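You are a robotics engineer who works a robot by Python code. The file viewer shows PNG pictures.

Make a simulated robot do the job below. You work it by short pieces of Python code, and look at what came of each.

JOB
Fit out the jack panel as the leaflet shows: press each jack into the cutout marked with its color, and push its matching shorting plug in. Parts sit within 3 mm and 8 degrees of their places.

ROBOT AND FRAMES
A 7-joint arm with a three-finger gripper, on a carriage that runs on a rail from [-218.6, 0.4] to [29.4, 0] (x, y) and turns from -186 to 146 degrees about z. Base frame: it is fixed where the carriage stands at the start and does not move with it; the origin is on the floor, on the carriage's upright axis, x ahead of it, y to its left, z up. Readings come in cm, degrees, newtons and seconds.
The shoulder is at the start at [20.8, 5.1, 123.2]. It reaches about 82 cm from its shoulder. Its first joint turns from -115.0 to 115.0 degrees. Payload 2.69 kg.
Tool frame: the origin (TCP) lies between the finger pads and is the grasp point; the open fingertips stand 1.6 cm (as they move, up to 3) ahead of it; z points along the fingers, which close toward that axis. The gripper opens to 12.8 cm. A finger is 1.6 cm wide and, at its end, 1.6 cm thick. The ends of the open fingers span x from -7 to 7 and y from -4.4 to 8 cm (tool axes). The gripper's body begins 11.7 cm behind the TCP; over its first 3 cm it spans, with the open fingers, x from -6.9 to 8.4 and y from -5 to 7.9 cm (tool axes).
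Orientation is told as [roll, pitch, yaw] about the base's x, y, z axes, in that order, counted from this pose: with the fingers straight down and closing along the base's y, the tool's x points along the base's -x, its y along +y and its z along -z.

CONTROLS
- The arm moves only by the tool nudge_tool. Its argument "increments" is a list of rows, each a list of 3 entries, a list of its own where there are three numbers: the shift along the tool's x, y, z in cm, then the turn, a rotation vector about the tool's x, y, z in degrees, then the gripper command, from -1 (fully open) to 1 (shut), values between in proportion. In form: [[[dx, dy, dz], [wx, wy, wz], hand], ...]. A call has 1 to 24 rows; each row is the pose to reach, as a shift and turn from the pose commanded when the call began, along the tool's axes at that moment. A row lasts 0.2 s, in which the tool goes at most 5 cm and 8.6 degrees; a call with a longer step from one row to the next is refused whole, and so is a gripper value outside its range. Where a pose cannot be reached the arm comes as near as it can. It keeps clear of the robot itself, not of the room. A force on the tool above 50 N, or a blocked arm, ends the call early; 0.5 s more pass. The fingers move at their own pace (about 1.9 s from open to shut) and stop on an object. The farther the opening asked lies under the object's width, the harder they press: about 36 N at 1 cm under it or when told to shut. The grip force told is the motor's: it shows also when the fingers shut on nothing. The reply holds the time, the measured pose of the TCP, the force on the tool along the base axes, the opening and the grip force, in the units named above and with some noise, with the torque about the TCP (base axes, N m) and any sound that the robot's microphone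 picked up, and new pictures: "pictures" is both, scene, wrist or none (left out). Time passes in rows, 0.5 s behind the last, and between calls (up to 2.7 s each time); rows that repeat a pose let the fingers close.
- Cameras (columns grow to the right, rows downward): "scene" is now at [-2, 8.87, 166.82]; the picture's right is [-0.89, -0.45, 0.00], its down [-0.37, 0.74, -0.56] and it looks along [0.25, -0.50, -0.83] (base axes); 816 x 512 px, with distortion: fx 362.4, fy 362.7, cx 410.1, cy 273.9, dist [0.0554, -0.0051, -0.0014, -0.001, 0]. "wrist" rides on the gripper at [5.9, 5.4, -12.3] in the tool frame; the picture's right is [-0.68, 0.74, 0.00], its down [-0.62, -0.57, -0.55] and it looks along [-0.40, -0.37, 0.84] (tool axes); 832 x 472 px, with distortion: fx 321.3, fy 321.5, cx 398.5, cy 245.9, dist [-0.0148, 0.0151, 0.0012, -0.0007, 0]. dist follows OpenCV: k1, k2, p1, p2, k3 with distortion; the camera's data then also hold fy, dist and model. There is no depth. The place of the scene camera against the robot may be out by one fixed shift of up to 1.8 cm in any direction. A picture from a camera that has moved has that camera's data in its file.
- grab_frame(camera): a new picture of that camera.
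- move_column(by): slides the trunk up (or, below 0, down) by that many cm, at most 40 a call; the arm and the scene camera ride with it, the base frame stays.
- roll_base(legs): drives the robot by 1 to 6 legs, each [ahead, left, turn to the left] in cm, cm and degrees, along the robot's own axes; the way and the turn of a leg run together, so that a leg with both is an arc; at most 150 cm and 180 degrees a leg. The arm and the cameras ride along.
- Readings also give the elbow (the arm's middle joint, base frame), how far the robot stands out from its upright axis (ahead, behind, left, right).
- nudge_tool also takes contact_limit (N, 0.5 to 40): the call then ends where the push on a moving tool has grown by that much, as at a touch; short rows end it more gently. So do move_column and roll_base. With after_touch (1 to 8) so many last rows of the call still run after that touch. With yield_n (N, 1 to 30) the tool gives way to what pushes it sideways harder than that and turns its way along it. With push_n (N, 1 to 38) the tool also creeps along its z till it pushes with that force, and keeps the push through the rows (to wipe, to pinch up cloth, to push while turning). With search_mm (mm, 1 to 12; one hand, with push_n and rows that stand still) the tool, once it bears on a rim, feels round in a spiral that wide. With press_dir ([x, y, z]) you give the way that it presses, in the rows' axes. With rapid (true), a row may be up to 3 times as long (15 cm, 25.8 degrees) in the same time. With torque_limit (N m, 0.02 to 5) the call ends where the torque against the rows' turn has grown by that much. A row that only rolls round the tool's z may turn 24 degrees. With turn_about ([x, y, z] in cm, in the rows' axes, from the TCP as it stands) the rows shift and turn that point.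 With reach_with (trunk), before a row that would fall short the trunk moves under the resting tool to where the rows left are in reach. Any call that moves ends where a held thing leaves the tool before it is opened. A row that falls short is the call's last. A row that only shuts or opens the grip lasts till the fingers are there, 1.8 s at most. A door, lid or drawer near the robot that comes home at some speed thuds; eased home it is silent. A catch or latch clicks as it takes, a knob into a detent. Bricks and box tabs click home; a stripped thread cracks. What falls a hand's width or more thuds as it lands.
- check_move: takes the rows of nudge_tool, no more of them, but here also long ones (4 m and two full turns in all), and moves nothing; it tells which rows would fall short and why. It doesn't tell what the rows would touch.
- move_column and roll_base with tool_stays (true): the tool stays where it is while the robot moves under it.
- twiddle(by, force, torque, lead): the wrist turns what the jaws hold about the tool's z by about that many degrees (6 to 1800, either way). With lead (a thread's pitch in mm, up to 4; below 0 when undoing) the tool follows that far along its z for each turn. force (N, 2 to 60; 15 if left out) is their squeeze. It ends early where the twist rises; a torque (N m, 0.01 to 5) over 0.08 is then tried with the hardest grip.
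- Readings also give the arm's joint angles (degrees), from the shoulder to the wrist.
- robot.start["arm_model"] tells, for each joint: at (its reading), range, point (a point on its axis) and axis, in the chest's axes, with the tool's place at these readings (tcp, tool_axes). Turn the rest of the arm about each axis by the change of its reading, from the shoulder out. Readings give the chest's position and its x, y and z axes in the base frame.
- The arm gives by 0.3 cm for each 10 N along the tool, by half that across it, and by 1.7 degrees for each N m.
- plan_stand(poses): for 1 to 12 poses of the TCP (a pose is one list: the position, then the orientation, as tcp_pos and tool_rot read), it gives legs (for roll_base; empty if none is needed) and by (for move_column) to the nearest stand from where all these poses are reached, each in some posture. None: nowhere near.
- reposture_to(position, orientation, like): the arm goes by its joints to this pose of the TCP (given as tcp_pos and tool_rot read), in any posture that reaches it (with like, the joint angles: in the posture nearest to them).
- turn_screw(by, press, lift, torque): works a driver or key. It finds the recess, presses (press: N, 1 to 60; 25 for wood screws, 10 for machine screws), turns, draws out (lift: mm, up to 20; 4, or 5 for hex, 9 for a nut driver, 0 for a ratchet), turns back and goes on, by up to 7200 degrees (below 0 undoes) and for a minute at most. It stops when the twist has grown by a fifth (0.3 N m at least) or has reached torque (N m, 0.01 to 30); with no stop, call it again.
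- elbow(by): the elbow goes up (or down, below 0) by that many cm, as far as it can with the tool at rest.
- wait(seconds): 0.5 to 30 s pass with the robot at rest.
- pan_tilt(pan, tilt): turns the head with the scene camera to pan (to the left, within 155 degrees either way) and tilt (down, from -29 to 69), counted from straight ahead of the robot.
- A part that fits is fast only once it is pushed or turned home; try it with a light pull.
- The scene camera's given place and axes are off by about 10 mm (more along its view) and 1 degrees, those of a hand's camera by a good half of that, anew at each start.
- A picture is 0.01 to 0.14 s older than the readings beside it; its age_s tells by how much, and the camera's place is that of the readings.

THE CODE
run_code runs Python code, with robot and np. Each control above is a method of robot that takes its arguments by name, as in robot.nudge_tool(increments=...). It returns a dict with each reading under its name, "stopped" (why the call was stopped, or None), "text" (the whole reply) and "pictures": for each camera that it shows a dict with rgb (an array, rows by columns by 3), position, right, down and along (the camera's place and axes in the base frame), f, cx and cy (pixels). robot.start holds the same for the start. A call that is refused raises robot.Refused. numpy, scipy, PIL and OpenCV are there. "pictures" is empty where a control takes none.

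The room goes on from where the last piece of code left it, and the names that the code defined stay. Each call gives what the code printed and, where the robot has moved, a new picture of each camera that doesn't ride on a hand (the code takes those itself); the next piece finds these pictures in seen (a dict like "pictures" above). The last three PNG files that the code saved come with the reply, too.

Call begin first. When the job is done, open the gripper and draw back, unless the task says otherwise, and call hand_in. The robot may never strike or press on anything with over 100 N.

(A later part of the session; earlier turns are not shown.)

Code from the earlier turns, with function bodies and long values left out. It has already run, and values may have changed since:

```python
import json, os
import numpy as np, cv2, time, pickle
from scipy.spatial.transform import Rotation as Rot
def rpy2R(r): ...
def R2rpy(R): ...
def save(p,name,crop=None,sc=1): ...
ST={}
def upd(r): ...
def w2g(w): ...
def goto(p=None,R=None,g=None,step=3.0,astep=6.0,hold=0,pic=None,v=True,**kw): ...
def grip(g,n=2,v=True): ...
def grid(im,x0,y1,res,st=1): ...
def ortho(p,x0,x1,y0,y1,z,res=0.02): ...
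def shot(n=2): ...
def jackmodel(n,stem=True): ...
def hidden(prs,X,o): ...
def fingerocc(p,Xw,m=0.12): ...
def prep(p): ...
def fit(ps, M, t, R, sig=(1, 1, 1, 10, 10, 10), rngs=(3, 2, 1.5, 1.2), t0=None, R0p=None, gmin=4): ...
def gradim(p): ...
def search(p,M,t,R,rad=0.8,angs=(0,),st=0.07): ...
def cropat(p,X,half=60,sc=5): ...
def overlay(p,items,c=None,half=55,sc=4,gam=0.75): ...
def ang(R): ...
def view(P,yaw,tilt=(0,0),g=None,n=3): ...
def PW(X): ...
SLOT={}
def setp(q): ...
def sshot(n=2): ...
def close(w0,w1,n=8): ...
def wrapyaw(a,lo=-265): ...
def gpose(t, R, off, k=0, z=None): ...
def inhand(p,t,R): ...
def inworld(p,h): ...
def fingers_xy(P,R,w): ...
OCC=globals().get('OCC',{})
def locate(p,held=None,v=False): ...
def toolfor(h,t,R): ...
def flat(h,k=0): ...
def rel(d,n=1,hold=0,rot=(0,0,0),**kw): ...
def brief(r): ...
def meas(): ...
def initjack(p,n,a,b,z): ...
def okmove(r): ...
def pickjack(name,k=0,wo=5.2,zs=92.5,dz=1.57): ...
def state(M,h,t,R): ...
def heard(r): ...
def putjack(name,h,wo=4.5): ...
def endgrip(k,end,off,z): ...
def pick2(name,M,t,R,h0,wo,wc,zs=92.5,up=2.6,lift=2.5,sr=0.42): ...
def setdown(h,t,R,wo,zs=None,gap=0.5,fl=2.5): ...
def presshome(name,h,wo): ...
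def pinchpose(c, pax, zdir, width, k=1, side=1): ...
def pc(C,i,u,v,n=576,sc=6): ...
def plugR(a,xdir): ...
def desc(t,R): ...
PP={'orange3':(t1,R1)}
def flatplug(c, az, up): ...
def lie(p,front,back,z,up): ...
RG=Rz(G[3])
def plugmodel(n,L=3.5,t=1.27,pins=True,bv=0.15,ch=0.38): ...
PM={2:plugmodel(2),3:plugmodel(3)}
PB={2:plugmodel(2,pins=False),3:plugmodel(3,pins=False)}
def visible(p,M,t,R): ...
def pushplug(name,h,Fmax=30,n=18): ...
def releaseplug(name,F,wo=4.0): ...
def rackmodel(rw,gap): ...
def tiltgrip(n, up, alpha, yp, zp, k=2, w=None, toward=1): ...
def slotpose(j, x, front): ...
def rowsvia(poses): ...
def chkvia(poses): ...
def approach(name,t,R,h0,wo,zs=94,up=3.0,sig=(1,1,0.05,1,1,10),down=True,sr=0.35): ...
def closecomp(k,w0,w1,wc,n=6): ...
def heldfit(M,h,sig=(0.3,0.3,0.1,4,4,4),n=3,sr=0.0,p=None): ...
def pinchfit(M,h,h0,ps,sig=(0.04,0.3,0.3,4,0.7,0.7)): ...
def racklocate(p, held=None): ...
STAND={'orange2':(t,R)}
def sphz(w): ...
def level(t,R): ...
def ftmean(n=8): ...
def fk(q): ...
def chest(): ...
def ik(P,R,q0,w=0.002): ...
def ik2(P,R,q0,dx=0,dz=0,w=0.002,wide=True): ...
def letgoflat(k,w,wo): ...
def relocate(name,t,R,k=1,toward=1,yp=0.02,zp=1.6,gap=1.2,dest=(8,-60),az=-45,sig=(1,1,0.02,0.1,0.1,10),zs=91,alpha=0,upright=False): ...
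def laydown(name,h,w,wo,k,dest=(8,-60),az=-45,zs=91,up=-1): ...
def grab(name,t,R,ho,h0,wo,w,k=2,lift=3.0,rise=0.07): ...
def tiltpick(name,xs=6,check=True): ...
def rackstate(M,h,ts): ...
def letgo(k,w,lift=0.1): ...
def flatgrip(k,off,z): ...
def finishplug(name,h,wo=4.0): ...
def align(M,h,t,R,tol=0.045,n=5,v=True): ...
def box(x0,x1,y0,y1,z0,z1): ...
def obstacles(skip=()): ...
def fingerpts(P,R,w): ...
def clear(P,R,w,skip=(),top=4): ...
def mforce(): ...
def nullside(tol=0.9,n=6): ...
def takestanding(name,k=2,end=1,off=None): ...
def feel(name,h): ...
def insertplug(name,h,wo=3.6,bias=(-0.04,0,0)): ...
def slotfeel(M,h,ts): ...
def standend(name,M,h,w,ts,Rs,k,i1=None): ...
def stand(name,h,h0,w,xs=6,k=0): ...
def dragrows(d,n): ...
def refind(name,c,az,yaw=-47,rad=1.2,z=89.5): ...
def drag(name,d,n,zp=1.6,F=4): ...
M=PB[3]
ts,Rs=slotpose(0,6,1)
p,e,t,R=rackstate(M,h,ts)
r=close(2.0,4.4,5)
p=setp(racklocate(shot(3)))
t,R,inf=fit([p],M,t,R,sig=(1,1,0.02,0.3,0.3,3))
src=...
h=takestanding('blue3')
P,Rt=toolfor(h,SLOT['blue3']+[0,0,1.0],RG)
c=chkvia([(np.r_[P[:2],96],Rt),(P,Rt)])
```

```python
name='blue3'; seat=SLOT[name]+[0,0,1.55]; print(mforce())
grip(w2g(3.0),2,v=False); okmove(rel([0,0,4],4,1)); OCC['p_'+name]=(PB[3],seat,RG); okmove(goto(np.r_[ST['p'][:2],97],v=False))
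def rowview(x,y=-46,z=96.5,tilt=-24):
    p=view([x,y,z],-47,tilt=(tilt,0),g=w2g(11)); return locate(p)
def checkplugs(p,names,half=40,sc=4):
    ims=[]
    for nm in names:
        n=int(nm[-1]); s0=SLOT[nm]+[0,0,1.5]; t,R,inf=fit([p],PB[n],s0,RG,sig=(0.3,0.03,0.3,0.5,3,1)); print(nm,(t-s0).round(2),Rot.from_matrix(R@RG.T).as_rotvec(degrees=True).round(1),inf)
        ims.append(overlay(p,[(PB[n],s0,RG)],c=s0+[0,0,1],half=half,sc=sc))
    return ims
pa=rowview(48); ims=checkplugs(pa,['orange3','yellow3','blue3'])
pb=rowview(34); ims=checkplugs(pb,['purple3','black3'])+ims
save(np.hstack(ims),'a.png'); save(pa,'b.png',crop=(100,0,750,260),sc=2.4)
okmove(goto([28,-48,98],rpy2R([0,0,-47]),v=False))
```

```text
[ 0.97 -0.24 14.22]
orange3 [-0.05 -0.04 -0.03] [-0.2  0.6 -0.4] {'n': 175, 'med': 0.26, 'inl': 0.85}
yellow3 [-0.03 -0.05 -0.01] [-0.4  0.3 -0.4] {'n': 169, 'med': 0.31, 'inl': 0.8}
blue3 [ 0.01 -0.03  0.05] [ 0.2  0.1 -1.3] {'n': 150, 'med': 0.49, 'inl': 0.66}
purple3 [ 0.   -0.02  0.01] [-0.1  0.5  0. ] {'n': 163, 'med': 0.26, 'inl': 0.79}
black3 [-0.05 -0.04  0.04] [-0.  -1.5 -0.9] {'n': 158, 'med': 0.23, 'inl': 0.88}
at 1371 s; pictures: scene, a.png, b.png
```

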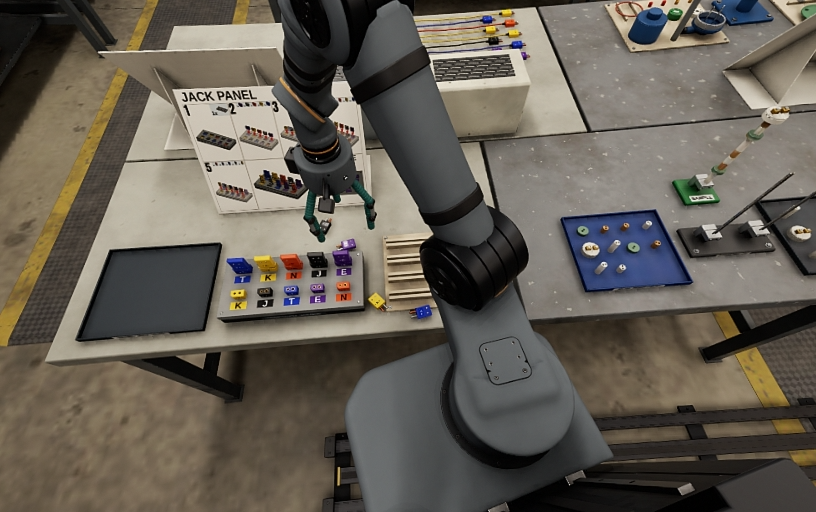

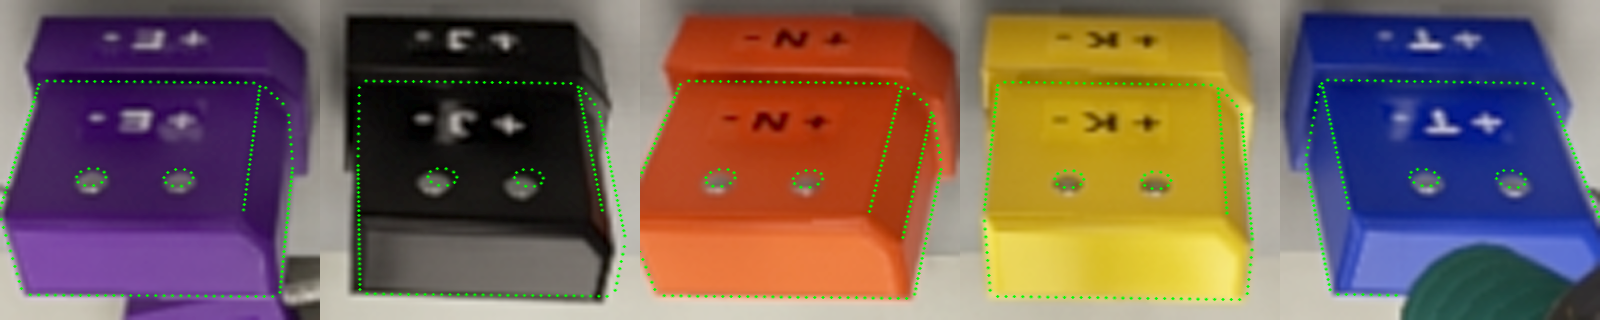

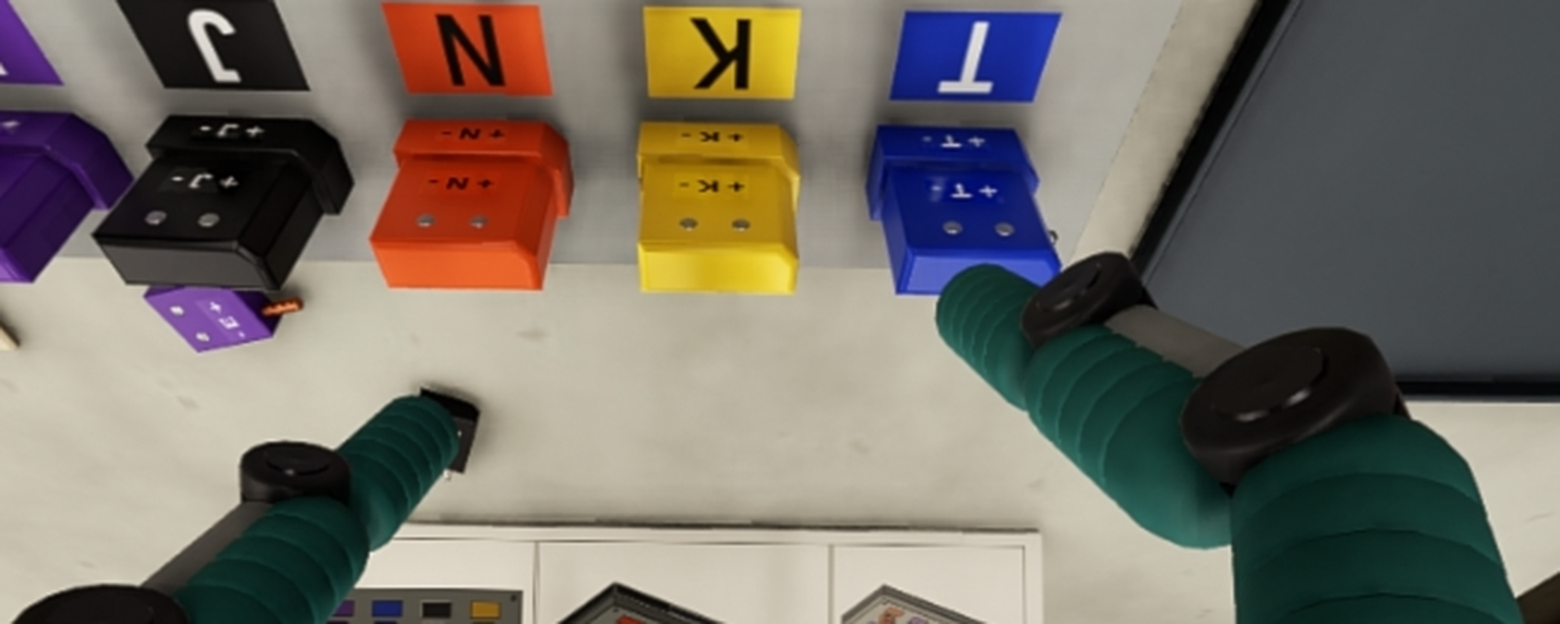

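```python
src=open('lib26.py').read().replace("else off,3.85)","else off,4.35)"); open('lib26.py','w').write(src); exec(src)
okmove(goto([8,-46,96],rpy2R([0,0,-10]),g=w2g(4),v=False))
h=takestanding('orange2'); print(ST['r']['joint angles'])
upd(robot.wait(seconds=3)); p=sshot(3); t,R,inf=fit([p],PB[2],*inworld(p,h),sig=(1,1,0.02,0.3,0.3,10)); print(inhand(p,t,R)[0],inf)
```

```text
orange2 [  0.83  -40.971  82.267] -0.0 {'n': 109, 'med': 0.19, 'inl': 0.86}
  off [-0.02   0.109 -0.035]
  side [[0.2, 0.1, 0.4]]
  closed 1.7 32.6 [-0.03, 0.03, 0.02]
  side [[0.0, 0.1, -0.1]]
  lift False [0.2, 0.2, -0.1]
  inhand [0.316 0.222 4.389] [ 0.067  0.011 28.919] {'n': 51, 'med': 0.12, 'inl': 0.76} free dz -0.44 1.7
[72.4, -77.7, 32.5, 130.7, -4.9, 19.6, -104.9]
[0.313 0.229 4.388] {'n': 50, 'med': 0.07, 'inl': 0.74}
at 1392 s; pictures: scene, a.png
```

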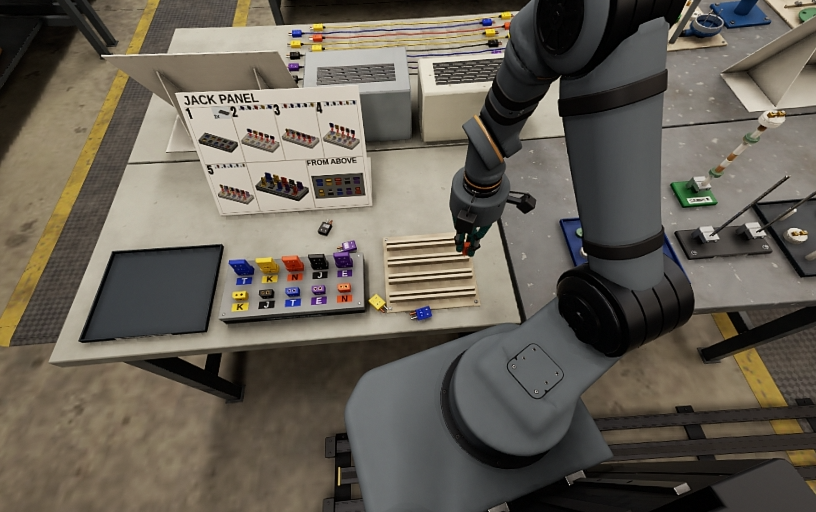

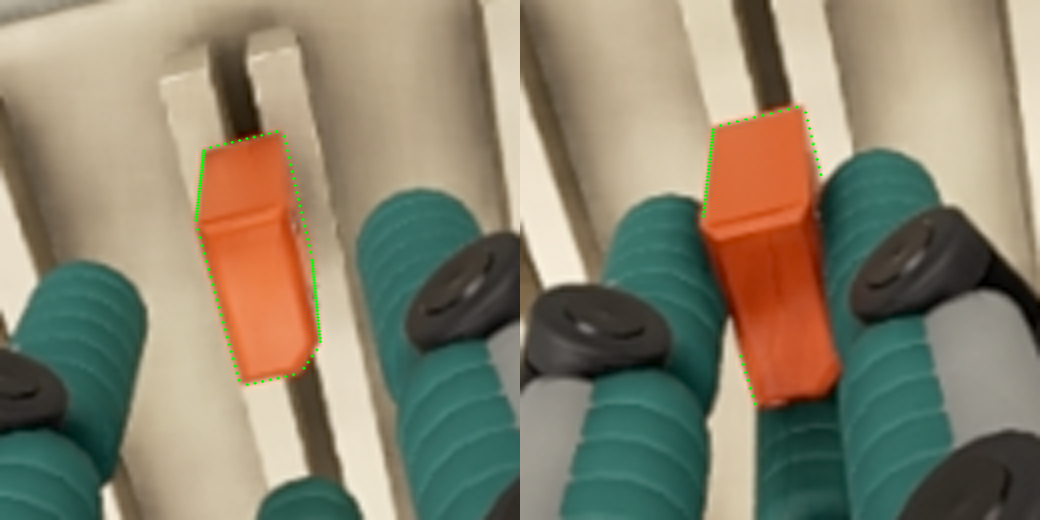

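```python
insertplug('orange2',h,wo=3.0,bias=(0.03,0,0))
```

```text
[('j_orange2', 1.38), ('j_purple2', 1.38)]
  refit [0.029 0.04  0.   ] 30.1 {'n': 50, 'med': 0.15, 'inl': 0.9}
  aligned [-0.    -0.038 -0.052 -0.08   0.165 -0.134] 93
  feel [ 0.07 -0.01  1.34][-1.  0.  5.] [0.03 0.01 0.99][ 0. -0.  2.] [0.03 0.02 0.87][ 0. -0.  3.]
  push 0.63/3N 0.45/8N 0.15/8N -0.00/8N*snap -0.02/13N -0.03/18N -0.03/23N [-1.15  0.47 22.88]
  plug [ 0.076 -0.027 -0.236] -0.8 {'n': 97, 'med': 0.14, 'inl': 0.85} ['heard: snap']
at 1414 s; pictures: scene, b.png
```

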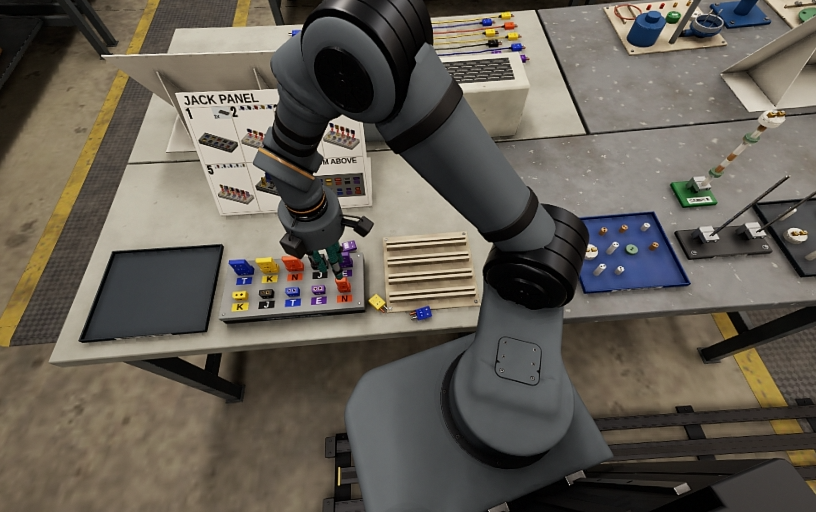

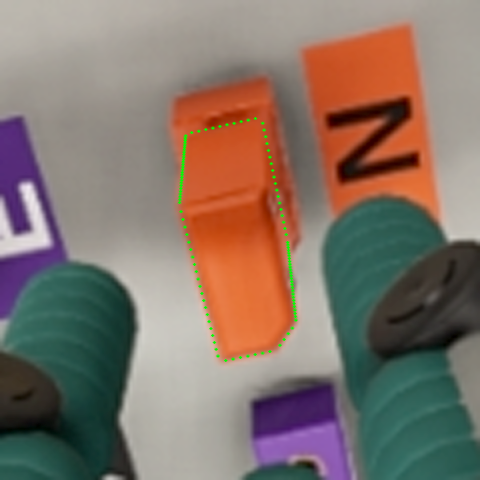

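```python
okmove(goto([29,-53,96],v=False)); t,R=refind('purple2',[29.2,-52.3],14,yaw=44,rad=0.6,z=91)
ho,_=tiltgrip(2,-1,0,0.05,1.6,1,w=4.2); P,Rt=toolfor(ho,t,R); c=clear(P,Rt,4.2,('purple2',)); print(c); assert all(d>0.3 for o,d in c if o!='table')
h,w,wo=relocate('purple2',t,R,k=1,yp=0.05,gap=1.1,zs=None); laydown('purple2',h,w,wo,1,zs=89); os.remove('b.png')
```

```text
o=[ 30.94 -51.82  80.61] c=[ 29.27 -52.18  80.61] pins_az=12.2 pins_el=0.0 x_el=-0.0 x_az=102.2 yz=-1.00 {'n': 157, 'med': 0.32, 'inl': 0.76}
[('table', 0.25), ('panel', 0.93), ('j_purple3', 2.51), ('p_purple3', 2.7)]
purple2 o=[ 30.96 -51.74  80.61] c=[ 29.3  -52.13  80.61] pins_az=13.1 pins_el=0.0 x_el=-0.0 x_az=103.1 yz=-1.00 {'n': 153, 'med': 0.16, 'inl': 0.86}
  free off [-0.047  0.06  -0.007] o=[ 31.   -51.75  80.6 ] c=[ 29.34 -52.14  80.6 ] pins_az=13.1 pins_el=0.0 x_el=0.0 x_az=103.1 yz=-1.00 {'n': 150, 'med': 0.18, 'inl': 0.83}
  closed 3.11 33.5 [0.27, 0.26, 0.52]
  pinch d [0.01 0.16 0.09] [ 0.2  0.1 -0.3] {'n': 112, 'med': 0.13, 'inl': 0.94}
   o=[ 30.85 -51.78  83.31] c=[ 29.2  -52.16  83.32] pins_az=13.1 pins_el=-0.4 x_el=0.3 x_az=103.1 yz=-1.00 3.11
  laid True o=[  9.37 -61.24  80.5 ] c=[  8.17 -60.04  80.5 ] pins_az=-45.1 pins_el=-0.0 x_el=0.0 x_az=44.9 yz=-1.00
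  open 4.14 [0.13, -0.19, -0.18]
   o=[  9.31 -61.26  80.63] c=[  8.11 -60.05  80.63] pins_az=-45.2 pins_el=0.0 x_el=0.0 x_az=44.8 yz=-1.00 {'n': 144, 'med': 0.14, 'inl': 0.89}
at 1437 s; pictures: scene, a.png, c.png
```

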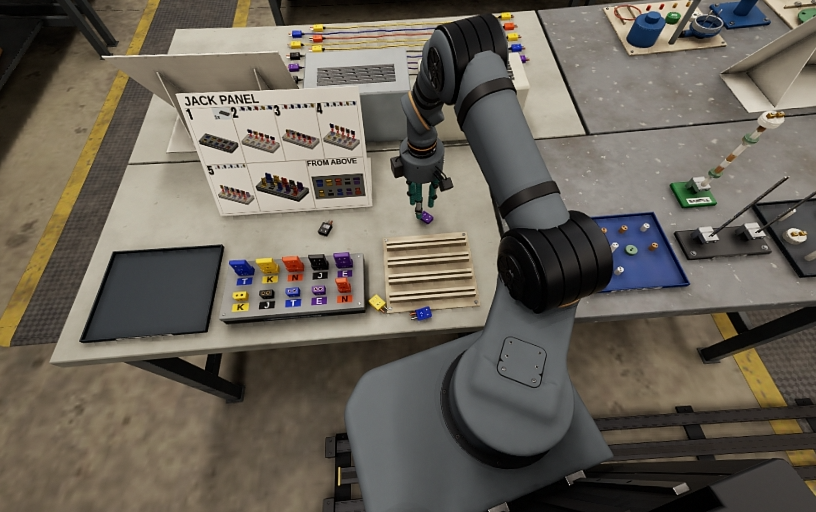

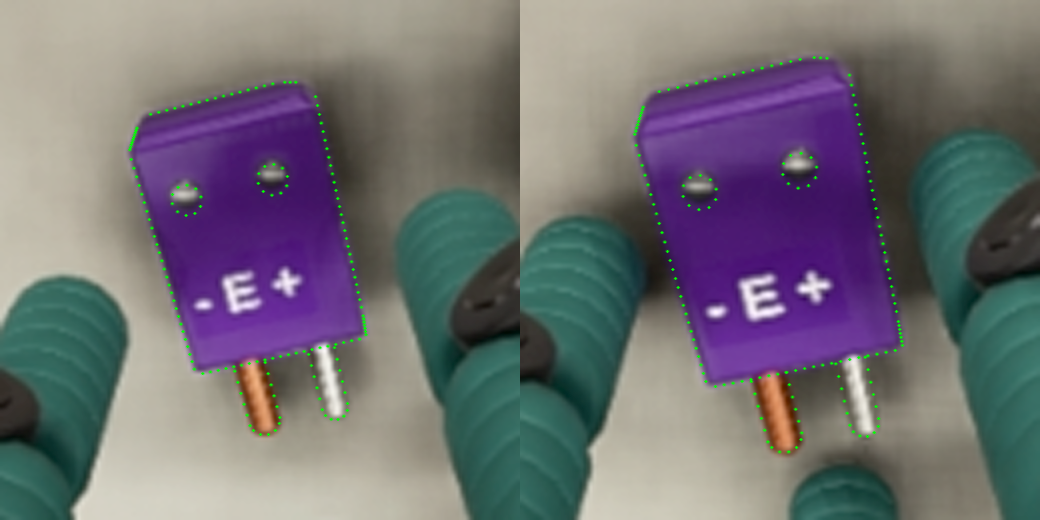

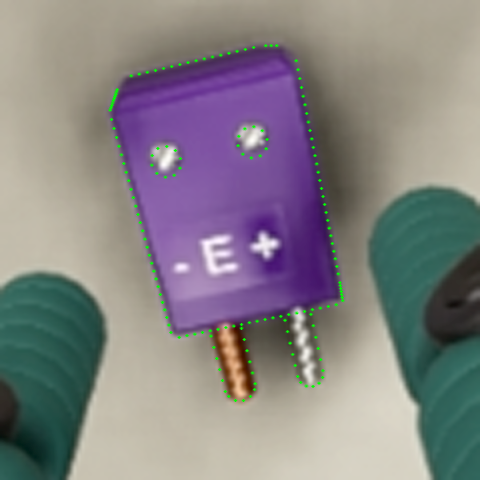

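```python
def upright(name):
    h,h0,w=tiltpick(name); stand(name,h,h0,w); okmove(goto(None,rpy2R([0,0,-50]),v=False)); os.remove('b.png'); h=takestanding(name)
    assert abs(h[0][2]-4.35)<0.2 and np.linalg.norm(h[0][:2]-[0.35,0.22])<0.18 and abs(R2rpy(h[1])[2]-30)<4; return h
h=upright('purple2')
```

```text
(10, 'every row is in reach')
purple2 o=[  9.23 -61.26  80.63] c=[  8.03 -60.06  80.63] pins_az=-45.2 pins_el=0.0 x_el=0.0 x_az=44.8 yz=-1.00 {'n': 102, 'med': 0.22, 'inl': 0.93}
  free off [ 0.063 -0.002 -0.149] o=[  9.28 -61.26  80.61] c=[  8.07 -60.07  80.61] pins_az=-44.4 pins_el=0.0 x_el=0.0 x_az=45.6 yz=-1.00 {'n': 114, 'med': 0.37, 'inl': 0.68}
[-17.2, 75.8, 83.5, 96.3, 73.4, 64.6, -107.4]
  closed 2.98 36.2 [0.14, -0.14, 2.99]
  pinch d [-0.1   0.04 -0.03] [-0.8 -0.2 -0.5] {'n': 108, 'med': 0.27, 'inl': 0.93}
   o=[  9.24 -61.3   83.43] c=[  8.03 -60.1   83.4 ] pins_az=-44.7 pins_el=0.9 x_el=0.5 x_az=45.3 yz=-1.00 2.98
  pinch d [ 0.02  0.12 -0.07] [-1.3 -0.3  0.2] {'n': 113, 'med': 0.22, 'inl': 0.89}
  slot [-0.077  0.068  1.86 ] True
  stands o=[  6.04 -50.87  82.24] c=[  6.05 -50.89  83.94] pins_az=114.8 pins_el=-89.2 x_el=-0.3 x_az=0.7 yz=0.01 {'n': 150, 'med': 0.3, 'inl': 0.84}
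purple2 [  6.093 -50.997  82.267] -2.2 {'n': 103, 'med': 0.19, 'inl': 0.87}
  off [ 0.138  0.021 -0.029]
  side [[-0.1, 0.2, 0.2]]
  closed 1.67 33.4 [0.01, 0.0, -0.02]
  side [[-0.3, 0.3, 0.3]]
  lift False [-0.2, 0.1, -0.7]
  inhand [0.299 0.207 4.32 ] [ 0.015 -0.003 30.28 ] {'n': 50, 'med': 0.15, 'inl': 0.88} free dz -0.27 1.67
at 1509 s; pictures: scene, c.png, a.png
```

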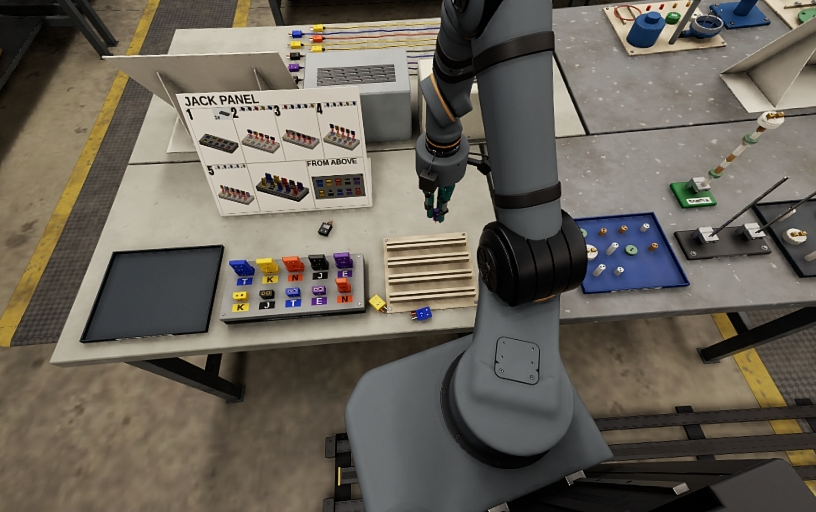

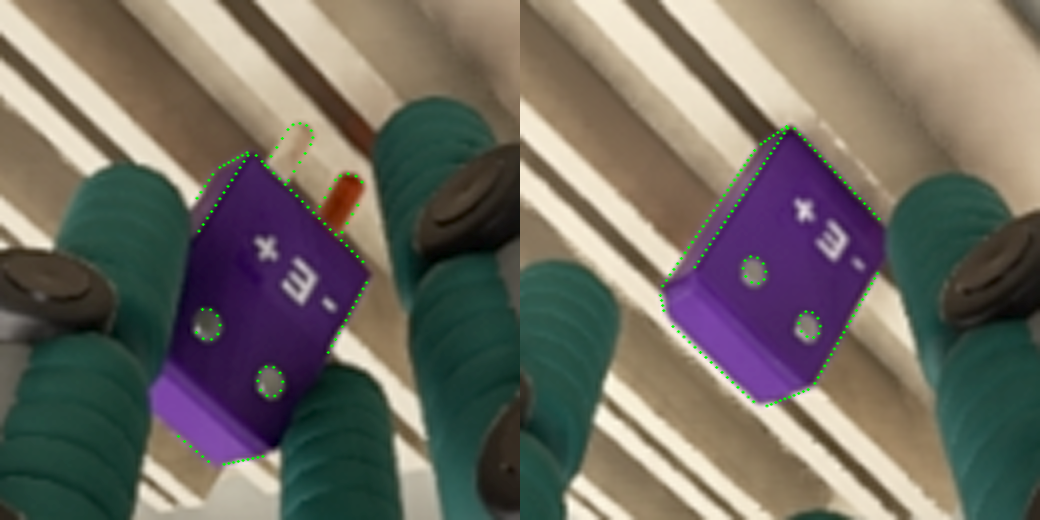

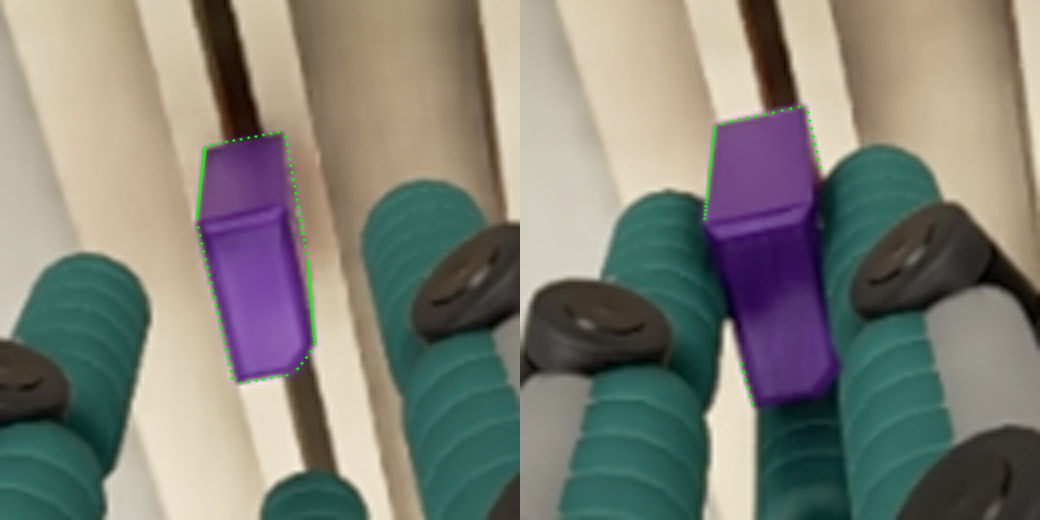

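```python
insertplug('purple2',h,wo=3.0,bias=(0.03,0,0))
okmove(goto([18,-35,96],rpy2R([0,0,-60]),g=w2g(8),v=False))
V=[view([12,-31,89.5],y) for y in (-60,-137,-200)]; print(ST['r']['joint angles'])
t,R=PP['blue2']
for i in range(2): t,R,inf=fit(V,PM[2],t,R,sig=(1,1,1,10,10,10),rngs=(4,3,2,1.5))
print(desc(t,R),inf); PP['blue2']=(t,R)
o=grid(ortho(V[0],7,19,-37,-26,80.5,0.02),7,-26,0.02)
save(np.hstack([overlay(p,[(PM[2],t,R)],c=t+R[:,2],half=55,sc=5) for p in V[1:]]+[o[:550]]),'a.png')
```

```text
[('j_purple2', 1.31), ('j_blue2', 1.33)]
  refit [ 0.036  0.034 -0.   ] 31.1 {'n': 49, 'med': 0.1, 'inl': 0.9}
  aligned [ 0.037  0.018  0.075  0.14   0.123 -0.195] 125
  feel [ 0.03 -0.08  1.36][1. 1. 2.] [ 0.02 -0.06  1.33][0. 2. 8.] [-0.01  0.    1.13][0. 1. 1.] [-0.    0.    1.02][0. 1. 3.] [ 0.04 -0.    0.75][-0.  1.  2.]
  push 0.57/5N 0.43/9N 0.08/8N*snap -0.02/10N -0.02/16N -0.02/22N [-1.41  0.61 21.53]
  plug [ 0.02   0.027 -0.085] -0.5 {'n': 101, 'med': 0.18, 'inl': 0.84} ['heard: snap']
[64.2, -101.7, 44.3, 140.2, 2.3, -5.5, 162.7]
o=[ 13.22 -31.16  81.06] c=[ 11.55 -31.53  81.06] pins_az=12.4 pins_el=0.2 x_el=-29.3 x_az=102.3 yz=-0.87 {'n': 560, 'med': 0.43, 'inl': 0.64}
at 1545 s; pictures: scene, b.png, a.png
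```

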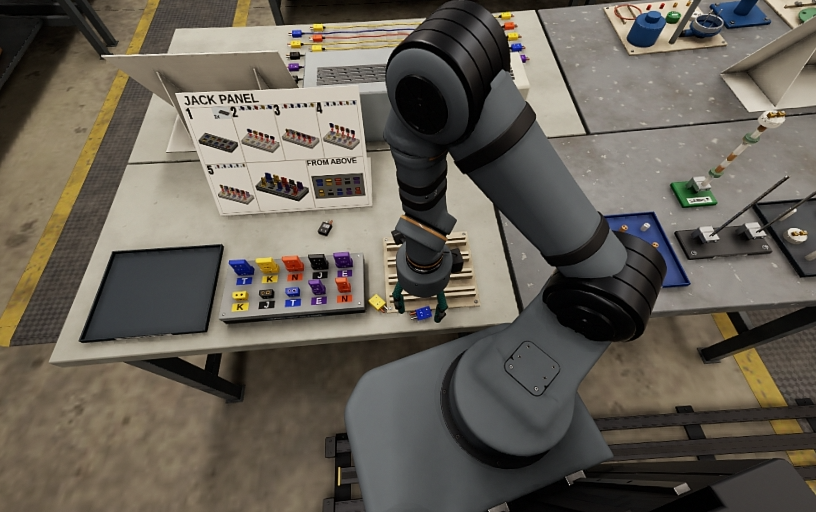

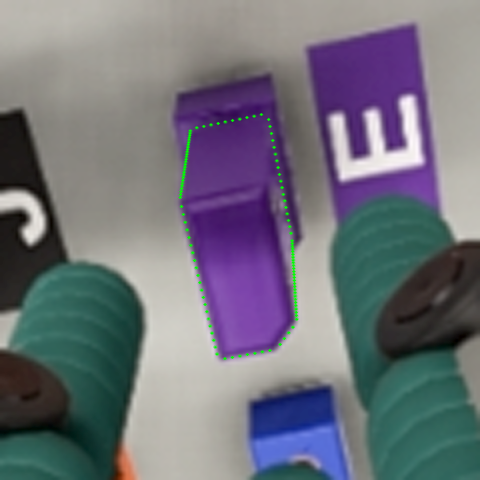

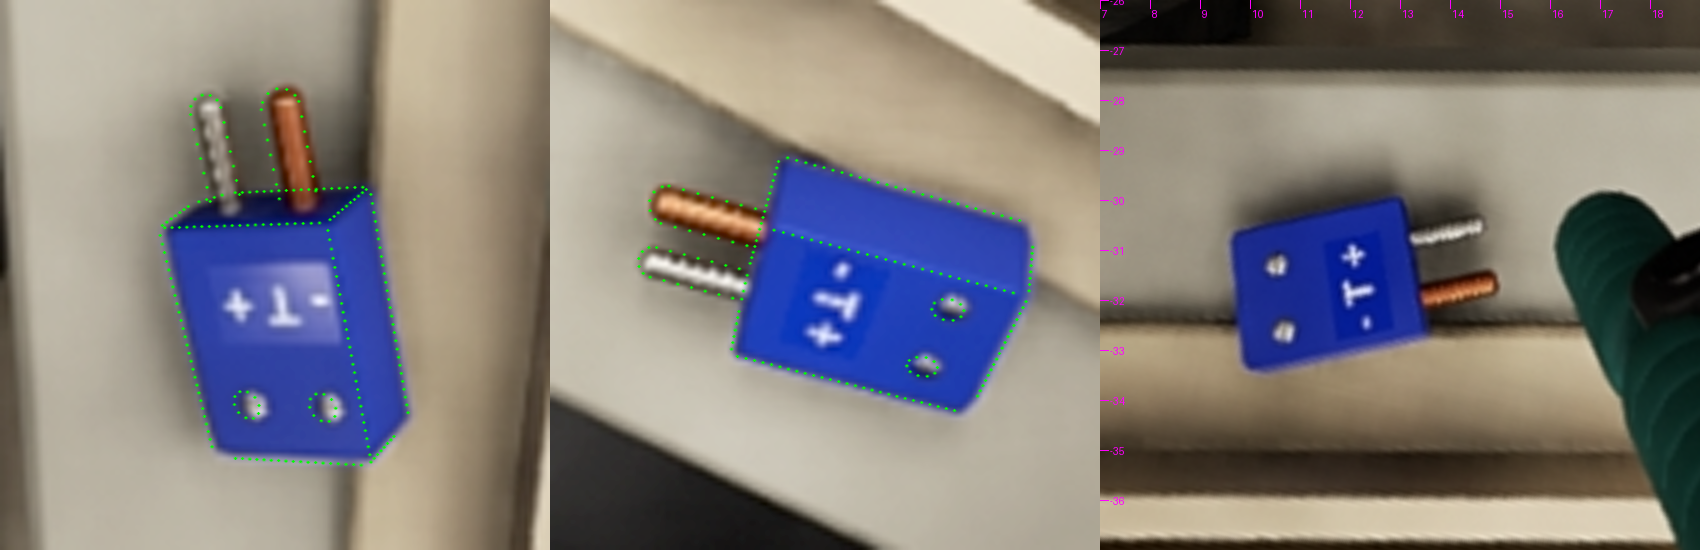

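```python
okmove(goto([11.6,-32,90],rpy2R([0,0,-120]),v=False)); okmove(goto(None,rpy2R([0,0,-47]),v=False)); grip(w2g(0.5),2,v=False); sshot(1)
top=t+R@np.array([-1.27,-0.635,1.9]); print(top); Rt=rpy2R([0,0,-47]); P=top+[0,0.1,2.75+0.6]; print(clear(P-[0,0,1.5],Rt,0.5,('blue2',)))
okmove(goto(P,Rt,step=0.5,hold=1,contact_limit=2.5,v=False)); r=rel([0,0,-1.2],14,1,contact_limit=2); print(brief(r))
r=upd(robot.nudge_tool(increments=dragrows([0,1.2],16),push_n=3)); print(brief(r)); okmove(rel([0,0,3],5,0))
V=[view([12,-31,89.5],y,g=w2g(8)) for y in (-60,-137)]
save(np.hstack([cropat(p,[12,-31,81],60,5)[0] for p in V]),'a.png')
```

```text
[ 11.526 -32.349  82.232]
[('rail', 0.84), ('plate', 0.85), ('table', 1.44), ('yellow2pins', 5.15)]
t=1557.6 p=[11.44, -32.48, 84.84] rot=[0.1, 0.1, -46.9] F=[0.0, -0.2, -0.6] T=[-0.01, 0.04, -0.03] w=0.61 gf=0.1 | stops so far: 2, the hardest at 58 N | stopped in row 11: the force on the tool changed by as much as was asked
t=1561.0 p=[11.52, -31.17, 84.33] rot=[-0.1, 0.0, -46.7] F=[0.6, -0.3, 0.0] T=[0.0, -0.01, -0.02] w=0.52 gf=0.0 | stops so far: 2, the hardest at 58 N
at 1567 s; pictures: scene, a.png
```

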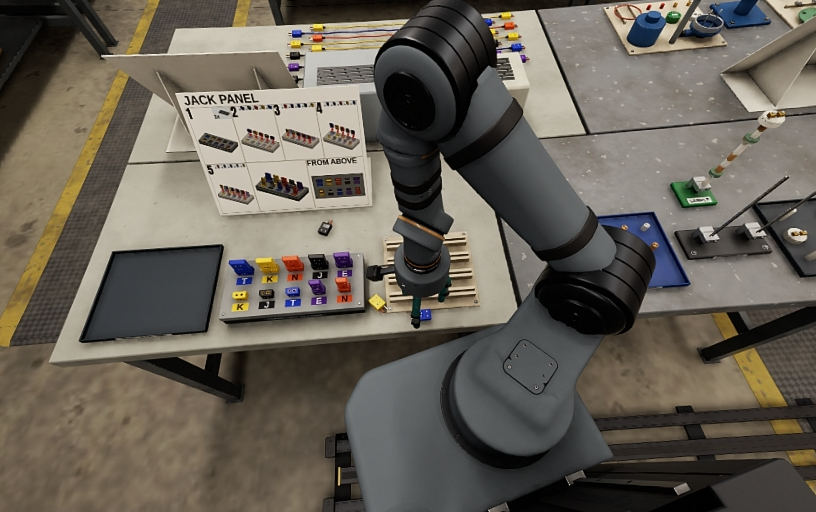

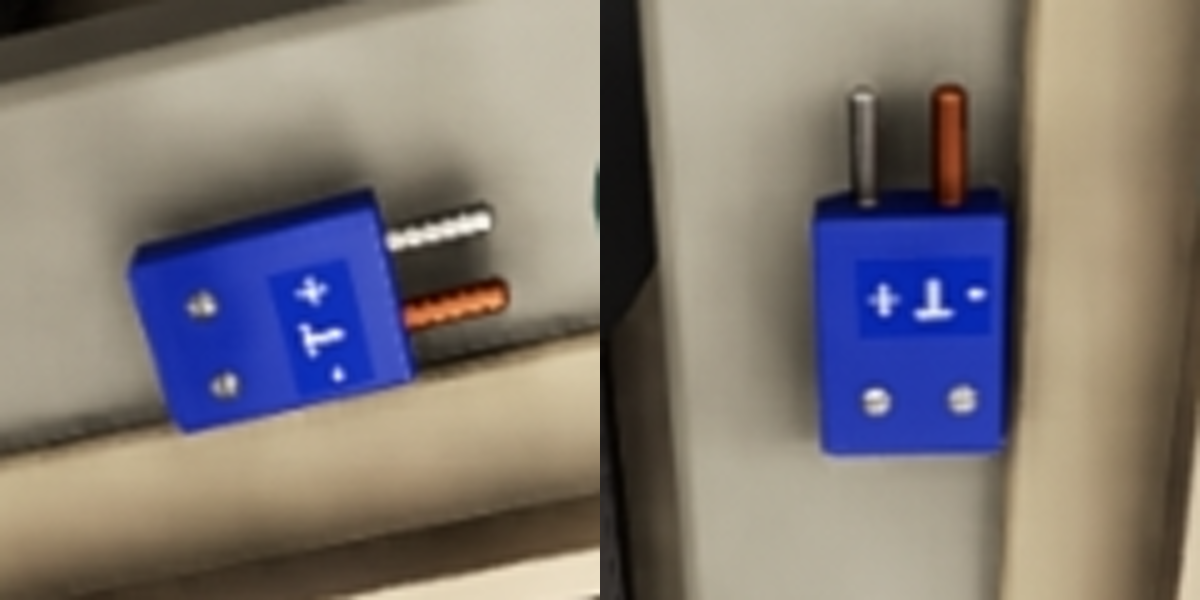

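```python
import inspect
import glob,re,os
fs=sorted(glob.glob('lib*.py'),key=lambda s:int(re.findall(r'\d+',s)[0]))
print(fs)
def src(fn):
    out=None
    for f in fs:
        s=open(f).read()
        m=list(re.finditer(r'^def '+fn+r'\(.*?(?=^\S|\Z)',s,re.S|re.M))
        if m: out=(f,m[-1].group(0))
    return out
for fn in ['relocate','laydown','insertplug','tiltgrip','clear','chkvia','tiltpick','stand','takestanding','finishplug','dragrows']:
    o=src(fn); print('#',fn,o[0] if o else None); print(o[1] if o else '')
```

```text
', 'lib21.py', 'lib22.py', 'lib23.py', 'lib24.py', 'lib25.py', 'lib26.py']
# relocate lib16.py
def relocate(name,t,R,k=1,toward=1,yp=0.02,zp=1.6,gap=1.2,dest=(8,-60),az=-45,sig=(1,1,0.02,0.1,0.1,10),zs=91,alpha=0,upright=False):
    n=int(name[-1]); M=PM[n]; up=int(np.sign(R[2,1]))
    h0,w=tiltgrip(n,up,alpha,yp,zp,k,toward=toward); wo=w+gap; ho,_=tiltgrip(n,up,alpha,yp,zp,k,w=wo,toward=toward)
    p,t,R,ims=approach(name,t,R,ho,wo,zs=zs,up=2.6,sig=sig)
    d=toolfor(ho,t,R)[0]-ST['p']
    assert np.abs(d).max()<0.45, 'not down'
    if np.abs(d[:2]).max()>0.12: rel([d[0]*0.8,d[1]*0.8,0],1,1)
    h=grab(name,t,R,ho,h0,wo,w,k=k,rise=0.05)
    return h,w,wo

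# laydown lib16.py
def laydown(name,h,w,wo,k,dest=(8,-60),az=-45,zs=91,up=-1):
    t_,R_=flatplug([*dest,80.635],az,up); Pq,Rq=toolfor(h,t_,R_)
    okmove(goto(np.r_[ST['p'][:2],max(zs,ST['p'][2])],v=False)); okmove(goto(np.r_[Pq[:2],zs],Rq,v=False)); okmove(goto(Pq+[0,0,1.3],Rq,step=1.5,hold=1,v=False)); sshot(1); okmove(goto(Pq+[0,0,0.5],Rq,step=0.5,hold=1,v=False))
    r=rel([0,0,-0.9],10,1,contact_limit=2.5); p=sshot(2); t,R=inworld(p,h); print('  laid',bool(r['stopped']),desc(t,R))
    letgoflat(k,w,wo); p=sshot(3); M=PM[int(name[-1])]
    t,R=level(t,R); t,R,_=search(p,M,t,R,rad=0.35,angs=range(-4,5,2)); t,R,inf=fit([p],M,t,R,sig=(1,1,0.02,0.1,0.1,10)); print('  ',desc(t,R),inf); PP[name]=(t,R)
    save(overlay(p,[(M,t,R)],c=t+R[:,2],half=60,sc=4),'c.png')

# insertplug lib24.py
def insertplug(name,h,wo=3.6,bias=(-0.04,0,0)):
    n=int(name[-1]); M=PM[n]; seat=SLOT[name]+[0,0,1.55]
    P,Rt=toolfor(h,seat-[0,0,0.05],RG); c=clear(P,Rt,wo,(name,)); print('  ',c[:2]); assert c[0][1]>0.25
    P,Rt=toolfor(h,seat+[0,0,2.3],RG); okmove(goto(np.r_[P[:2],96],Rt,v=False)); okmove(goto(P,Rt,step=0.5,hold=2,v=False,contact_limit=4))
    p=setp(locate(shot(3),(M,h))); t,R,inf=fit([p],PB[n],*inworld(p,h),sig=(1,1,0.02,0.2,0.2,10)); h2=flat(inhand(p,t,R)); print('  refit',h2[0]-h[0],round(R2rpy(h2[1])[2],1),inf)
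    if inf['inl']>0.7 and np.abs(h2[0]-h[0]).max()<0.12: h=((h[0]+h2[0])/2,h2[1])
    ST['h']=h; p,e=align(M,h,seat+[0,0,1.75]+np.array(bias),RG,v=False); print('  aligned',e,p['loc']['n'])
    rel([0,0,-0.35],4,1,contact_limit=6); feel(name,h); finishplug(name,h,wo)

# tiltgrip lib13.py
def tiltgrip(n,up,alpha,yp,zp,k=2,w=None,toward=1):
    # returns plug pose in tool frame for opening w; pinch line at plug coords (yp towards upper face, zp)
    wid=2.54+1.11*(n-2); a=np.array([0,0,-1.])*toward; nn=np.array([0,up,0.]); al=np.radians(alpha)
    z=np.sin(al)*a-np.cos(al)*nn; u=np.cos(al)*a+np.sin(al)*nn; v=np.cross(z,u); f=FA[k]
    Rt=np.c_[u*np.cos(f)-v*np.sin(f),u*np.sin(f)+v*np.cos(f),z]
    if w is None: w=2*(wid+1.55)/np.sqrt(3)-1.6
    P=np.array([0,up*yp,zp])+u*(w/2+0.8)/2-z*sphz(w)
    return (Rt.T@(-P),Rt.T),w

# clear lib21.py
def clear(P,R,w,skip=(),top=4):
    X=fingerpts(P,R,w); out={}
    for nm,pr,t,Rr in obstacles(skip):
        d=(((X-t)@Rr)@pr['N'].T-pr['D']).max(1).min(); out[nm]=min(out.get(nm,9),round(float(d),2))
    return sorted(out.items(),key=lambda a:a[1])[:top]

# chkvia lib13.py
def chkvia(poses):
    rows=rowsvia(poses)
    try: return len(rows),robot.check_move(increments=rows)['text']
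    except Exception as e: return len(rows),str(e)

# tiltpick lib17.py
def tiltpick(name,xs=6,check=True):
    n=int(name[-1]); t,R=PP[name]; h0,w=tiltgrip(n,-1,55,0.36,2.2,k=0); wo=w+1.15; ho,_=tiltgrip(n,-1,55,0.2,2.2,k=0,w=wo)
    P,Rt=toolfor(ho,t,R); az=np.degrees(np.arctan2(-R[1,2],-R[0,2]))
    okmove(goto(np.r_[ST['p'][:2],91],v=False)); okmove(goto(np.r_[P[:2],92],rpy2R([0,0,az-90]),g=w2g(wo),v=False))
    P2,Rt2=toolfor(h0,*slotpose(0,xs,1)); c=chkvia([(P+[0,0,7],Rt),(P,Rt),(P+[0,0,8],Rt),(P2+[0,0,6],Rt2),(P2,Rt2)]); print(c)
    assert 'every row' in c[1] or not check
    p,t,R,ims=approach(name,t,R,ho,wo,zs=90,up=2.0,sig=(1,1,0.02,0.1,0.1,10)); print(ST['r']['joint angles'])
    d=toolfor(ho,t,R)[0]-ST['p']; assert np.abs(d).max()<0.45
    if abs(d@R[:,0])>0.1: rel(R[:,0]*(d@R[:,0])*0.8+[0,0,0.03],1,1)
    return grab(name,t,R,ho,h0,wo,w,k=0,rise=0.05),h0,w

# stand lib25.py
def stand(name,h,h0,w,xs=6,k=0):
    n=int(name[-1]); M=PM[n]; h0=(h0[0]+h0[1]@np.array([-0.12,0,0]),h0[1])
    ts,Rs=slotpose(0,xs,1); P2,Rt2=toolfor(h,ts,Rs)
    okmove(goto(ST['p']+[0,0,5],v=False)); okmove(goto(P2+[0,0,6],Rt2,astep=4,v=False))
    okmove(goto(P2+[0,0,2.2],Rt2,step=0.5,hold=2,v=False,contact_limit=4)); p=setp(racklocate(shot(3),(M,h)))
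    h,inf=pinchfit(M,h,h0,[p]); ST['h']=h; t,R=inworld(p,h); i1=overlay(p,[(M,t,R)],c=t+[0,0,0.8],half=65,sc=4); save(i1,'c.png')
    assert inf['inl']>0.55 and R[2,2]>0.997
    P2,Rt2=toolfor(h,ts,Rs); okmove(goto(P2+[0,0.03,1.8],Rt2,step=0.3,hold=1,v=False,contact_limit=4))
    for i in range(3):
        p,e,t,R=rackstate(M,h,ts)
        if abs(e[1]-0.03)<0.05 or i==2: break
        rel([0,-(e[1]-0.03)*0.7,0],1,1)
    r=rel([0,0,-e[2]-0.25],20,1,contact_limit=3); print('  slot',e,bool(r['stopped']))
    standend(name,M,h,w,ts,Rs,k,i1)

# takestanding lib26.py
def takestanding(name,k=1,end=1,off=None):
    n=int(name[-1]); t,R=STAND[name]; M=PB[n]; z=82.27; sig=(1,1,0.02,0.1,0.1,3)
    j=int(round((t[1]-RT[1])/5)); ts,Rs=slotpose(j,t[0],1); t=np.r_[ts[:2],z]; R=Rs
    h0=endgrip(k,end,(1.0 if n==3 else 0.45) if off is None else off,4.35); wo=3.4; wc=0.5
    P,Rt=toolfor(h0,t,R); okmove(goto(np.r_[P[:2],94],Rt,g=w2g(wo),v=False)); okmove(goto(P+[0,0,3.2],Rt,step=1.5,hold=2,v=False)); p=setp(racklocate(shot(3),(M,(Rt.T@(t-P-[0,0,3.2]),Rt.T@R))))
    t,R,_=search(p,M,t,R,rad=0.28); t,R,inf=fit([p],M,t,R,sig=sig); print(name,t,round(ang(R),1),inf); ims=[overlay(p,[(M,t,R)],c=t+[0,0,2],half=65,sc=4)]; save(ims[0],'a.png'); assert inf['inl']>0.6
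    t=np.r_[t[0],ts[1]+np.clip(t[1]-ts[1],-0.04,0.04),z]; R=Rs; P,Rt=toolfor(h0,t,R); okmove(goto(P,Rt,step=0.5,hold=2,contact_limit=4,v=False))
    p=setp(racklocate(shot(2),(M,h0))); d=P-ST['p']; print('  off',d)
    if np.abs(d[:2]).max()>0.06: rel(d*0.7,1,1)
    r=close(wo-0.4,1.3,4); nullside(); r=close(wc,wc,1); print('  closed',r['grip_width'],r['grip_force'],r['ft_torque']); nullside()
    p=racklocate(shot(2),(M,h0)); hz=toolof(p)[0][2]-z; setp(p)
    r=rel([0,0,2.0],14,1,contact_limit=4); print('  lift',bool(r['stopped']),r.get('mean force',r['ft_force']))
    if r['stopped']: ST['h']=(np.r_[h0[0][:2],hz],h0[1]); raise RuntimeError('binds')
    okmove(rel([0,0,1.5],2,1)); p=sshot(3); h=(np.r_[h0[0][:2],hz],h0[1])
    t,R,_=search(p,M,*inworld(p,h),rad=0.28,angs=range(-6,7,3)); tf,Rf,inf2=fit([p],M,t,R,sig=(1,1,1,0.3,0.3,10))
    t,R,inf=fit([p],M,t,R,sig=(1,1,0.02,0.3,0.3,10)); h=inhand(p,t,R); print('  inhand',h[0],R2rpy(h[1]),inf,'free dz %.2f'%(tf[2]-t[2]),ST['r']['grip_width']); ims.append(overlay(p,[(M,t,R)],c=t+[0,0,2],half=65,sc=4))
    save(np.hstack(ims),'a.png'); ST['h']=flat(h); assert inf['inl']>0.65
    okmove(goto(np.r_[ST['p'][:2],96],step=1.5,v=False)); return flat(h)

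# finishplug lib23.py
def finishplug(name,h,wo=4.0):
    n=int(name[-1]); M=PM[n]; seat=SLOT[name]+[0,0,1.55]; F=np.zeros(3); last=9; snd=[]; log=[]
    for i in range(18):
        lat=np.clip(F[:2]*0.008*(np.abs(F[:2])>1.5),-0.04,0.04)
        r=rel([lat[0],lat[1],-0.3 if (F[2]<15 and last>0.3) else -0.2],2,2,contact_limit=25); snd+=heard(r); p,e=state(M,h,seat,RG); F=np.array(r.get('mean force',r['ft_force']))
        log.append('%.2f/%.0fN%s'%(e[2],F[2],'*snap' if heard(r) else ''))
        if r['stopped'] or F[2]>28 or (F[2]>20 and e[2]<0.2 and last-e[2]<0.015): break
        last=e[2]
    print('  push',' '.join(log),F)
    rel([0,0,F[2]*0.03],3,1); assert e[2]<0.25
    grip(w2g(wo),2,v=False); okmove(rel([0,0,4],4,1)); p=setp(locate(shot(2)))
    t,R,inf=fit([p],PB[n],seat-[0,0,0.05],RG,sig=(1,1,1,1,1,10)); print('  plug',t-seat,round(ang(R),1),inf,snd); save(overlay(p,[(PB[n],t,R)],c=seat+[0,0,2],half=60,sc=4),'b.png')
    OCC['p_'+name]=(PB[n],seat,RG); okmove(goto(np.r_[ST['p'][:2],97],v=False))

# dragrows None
at 1567 s; pictures: none, as the robot has not moved
```

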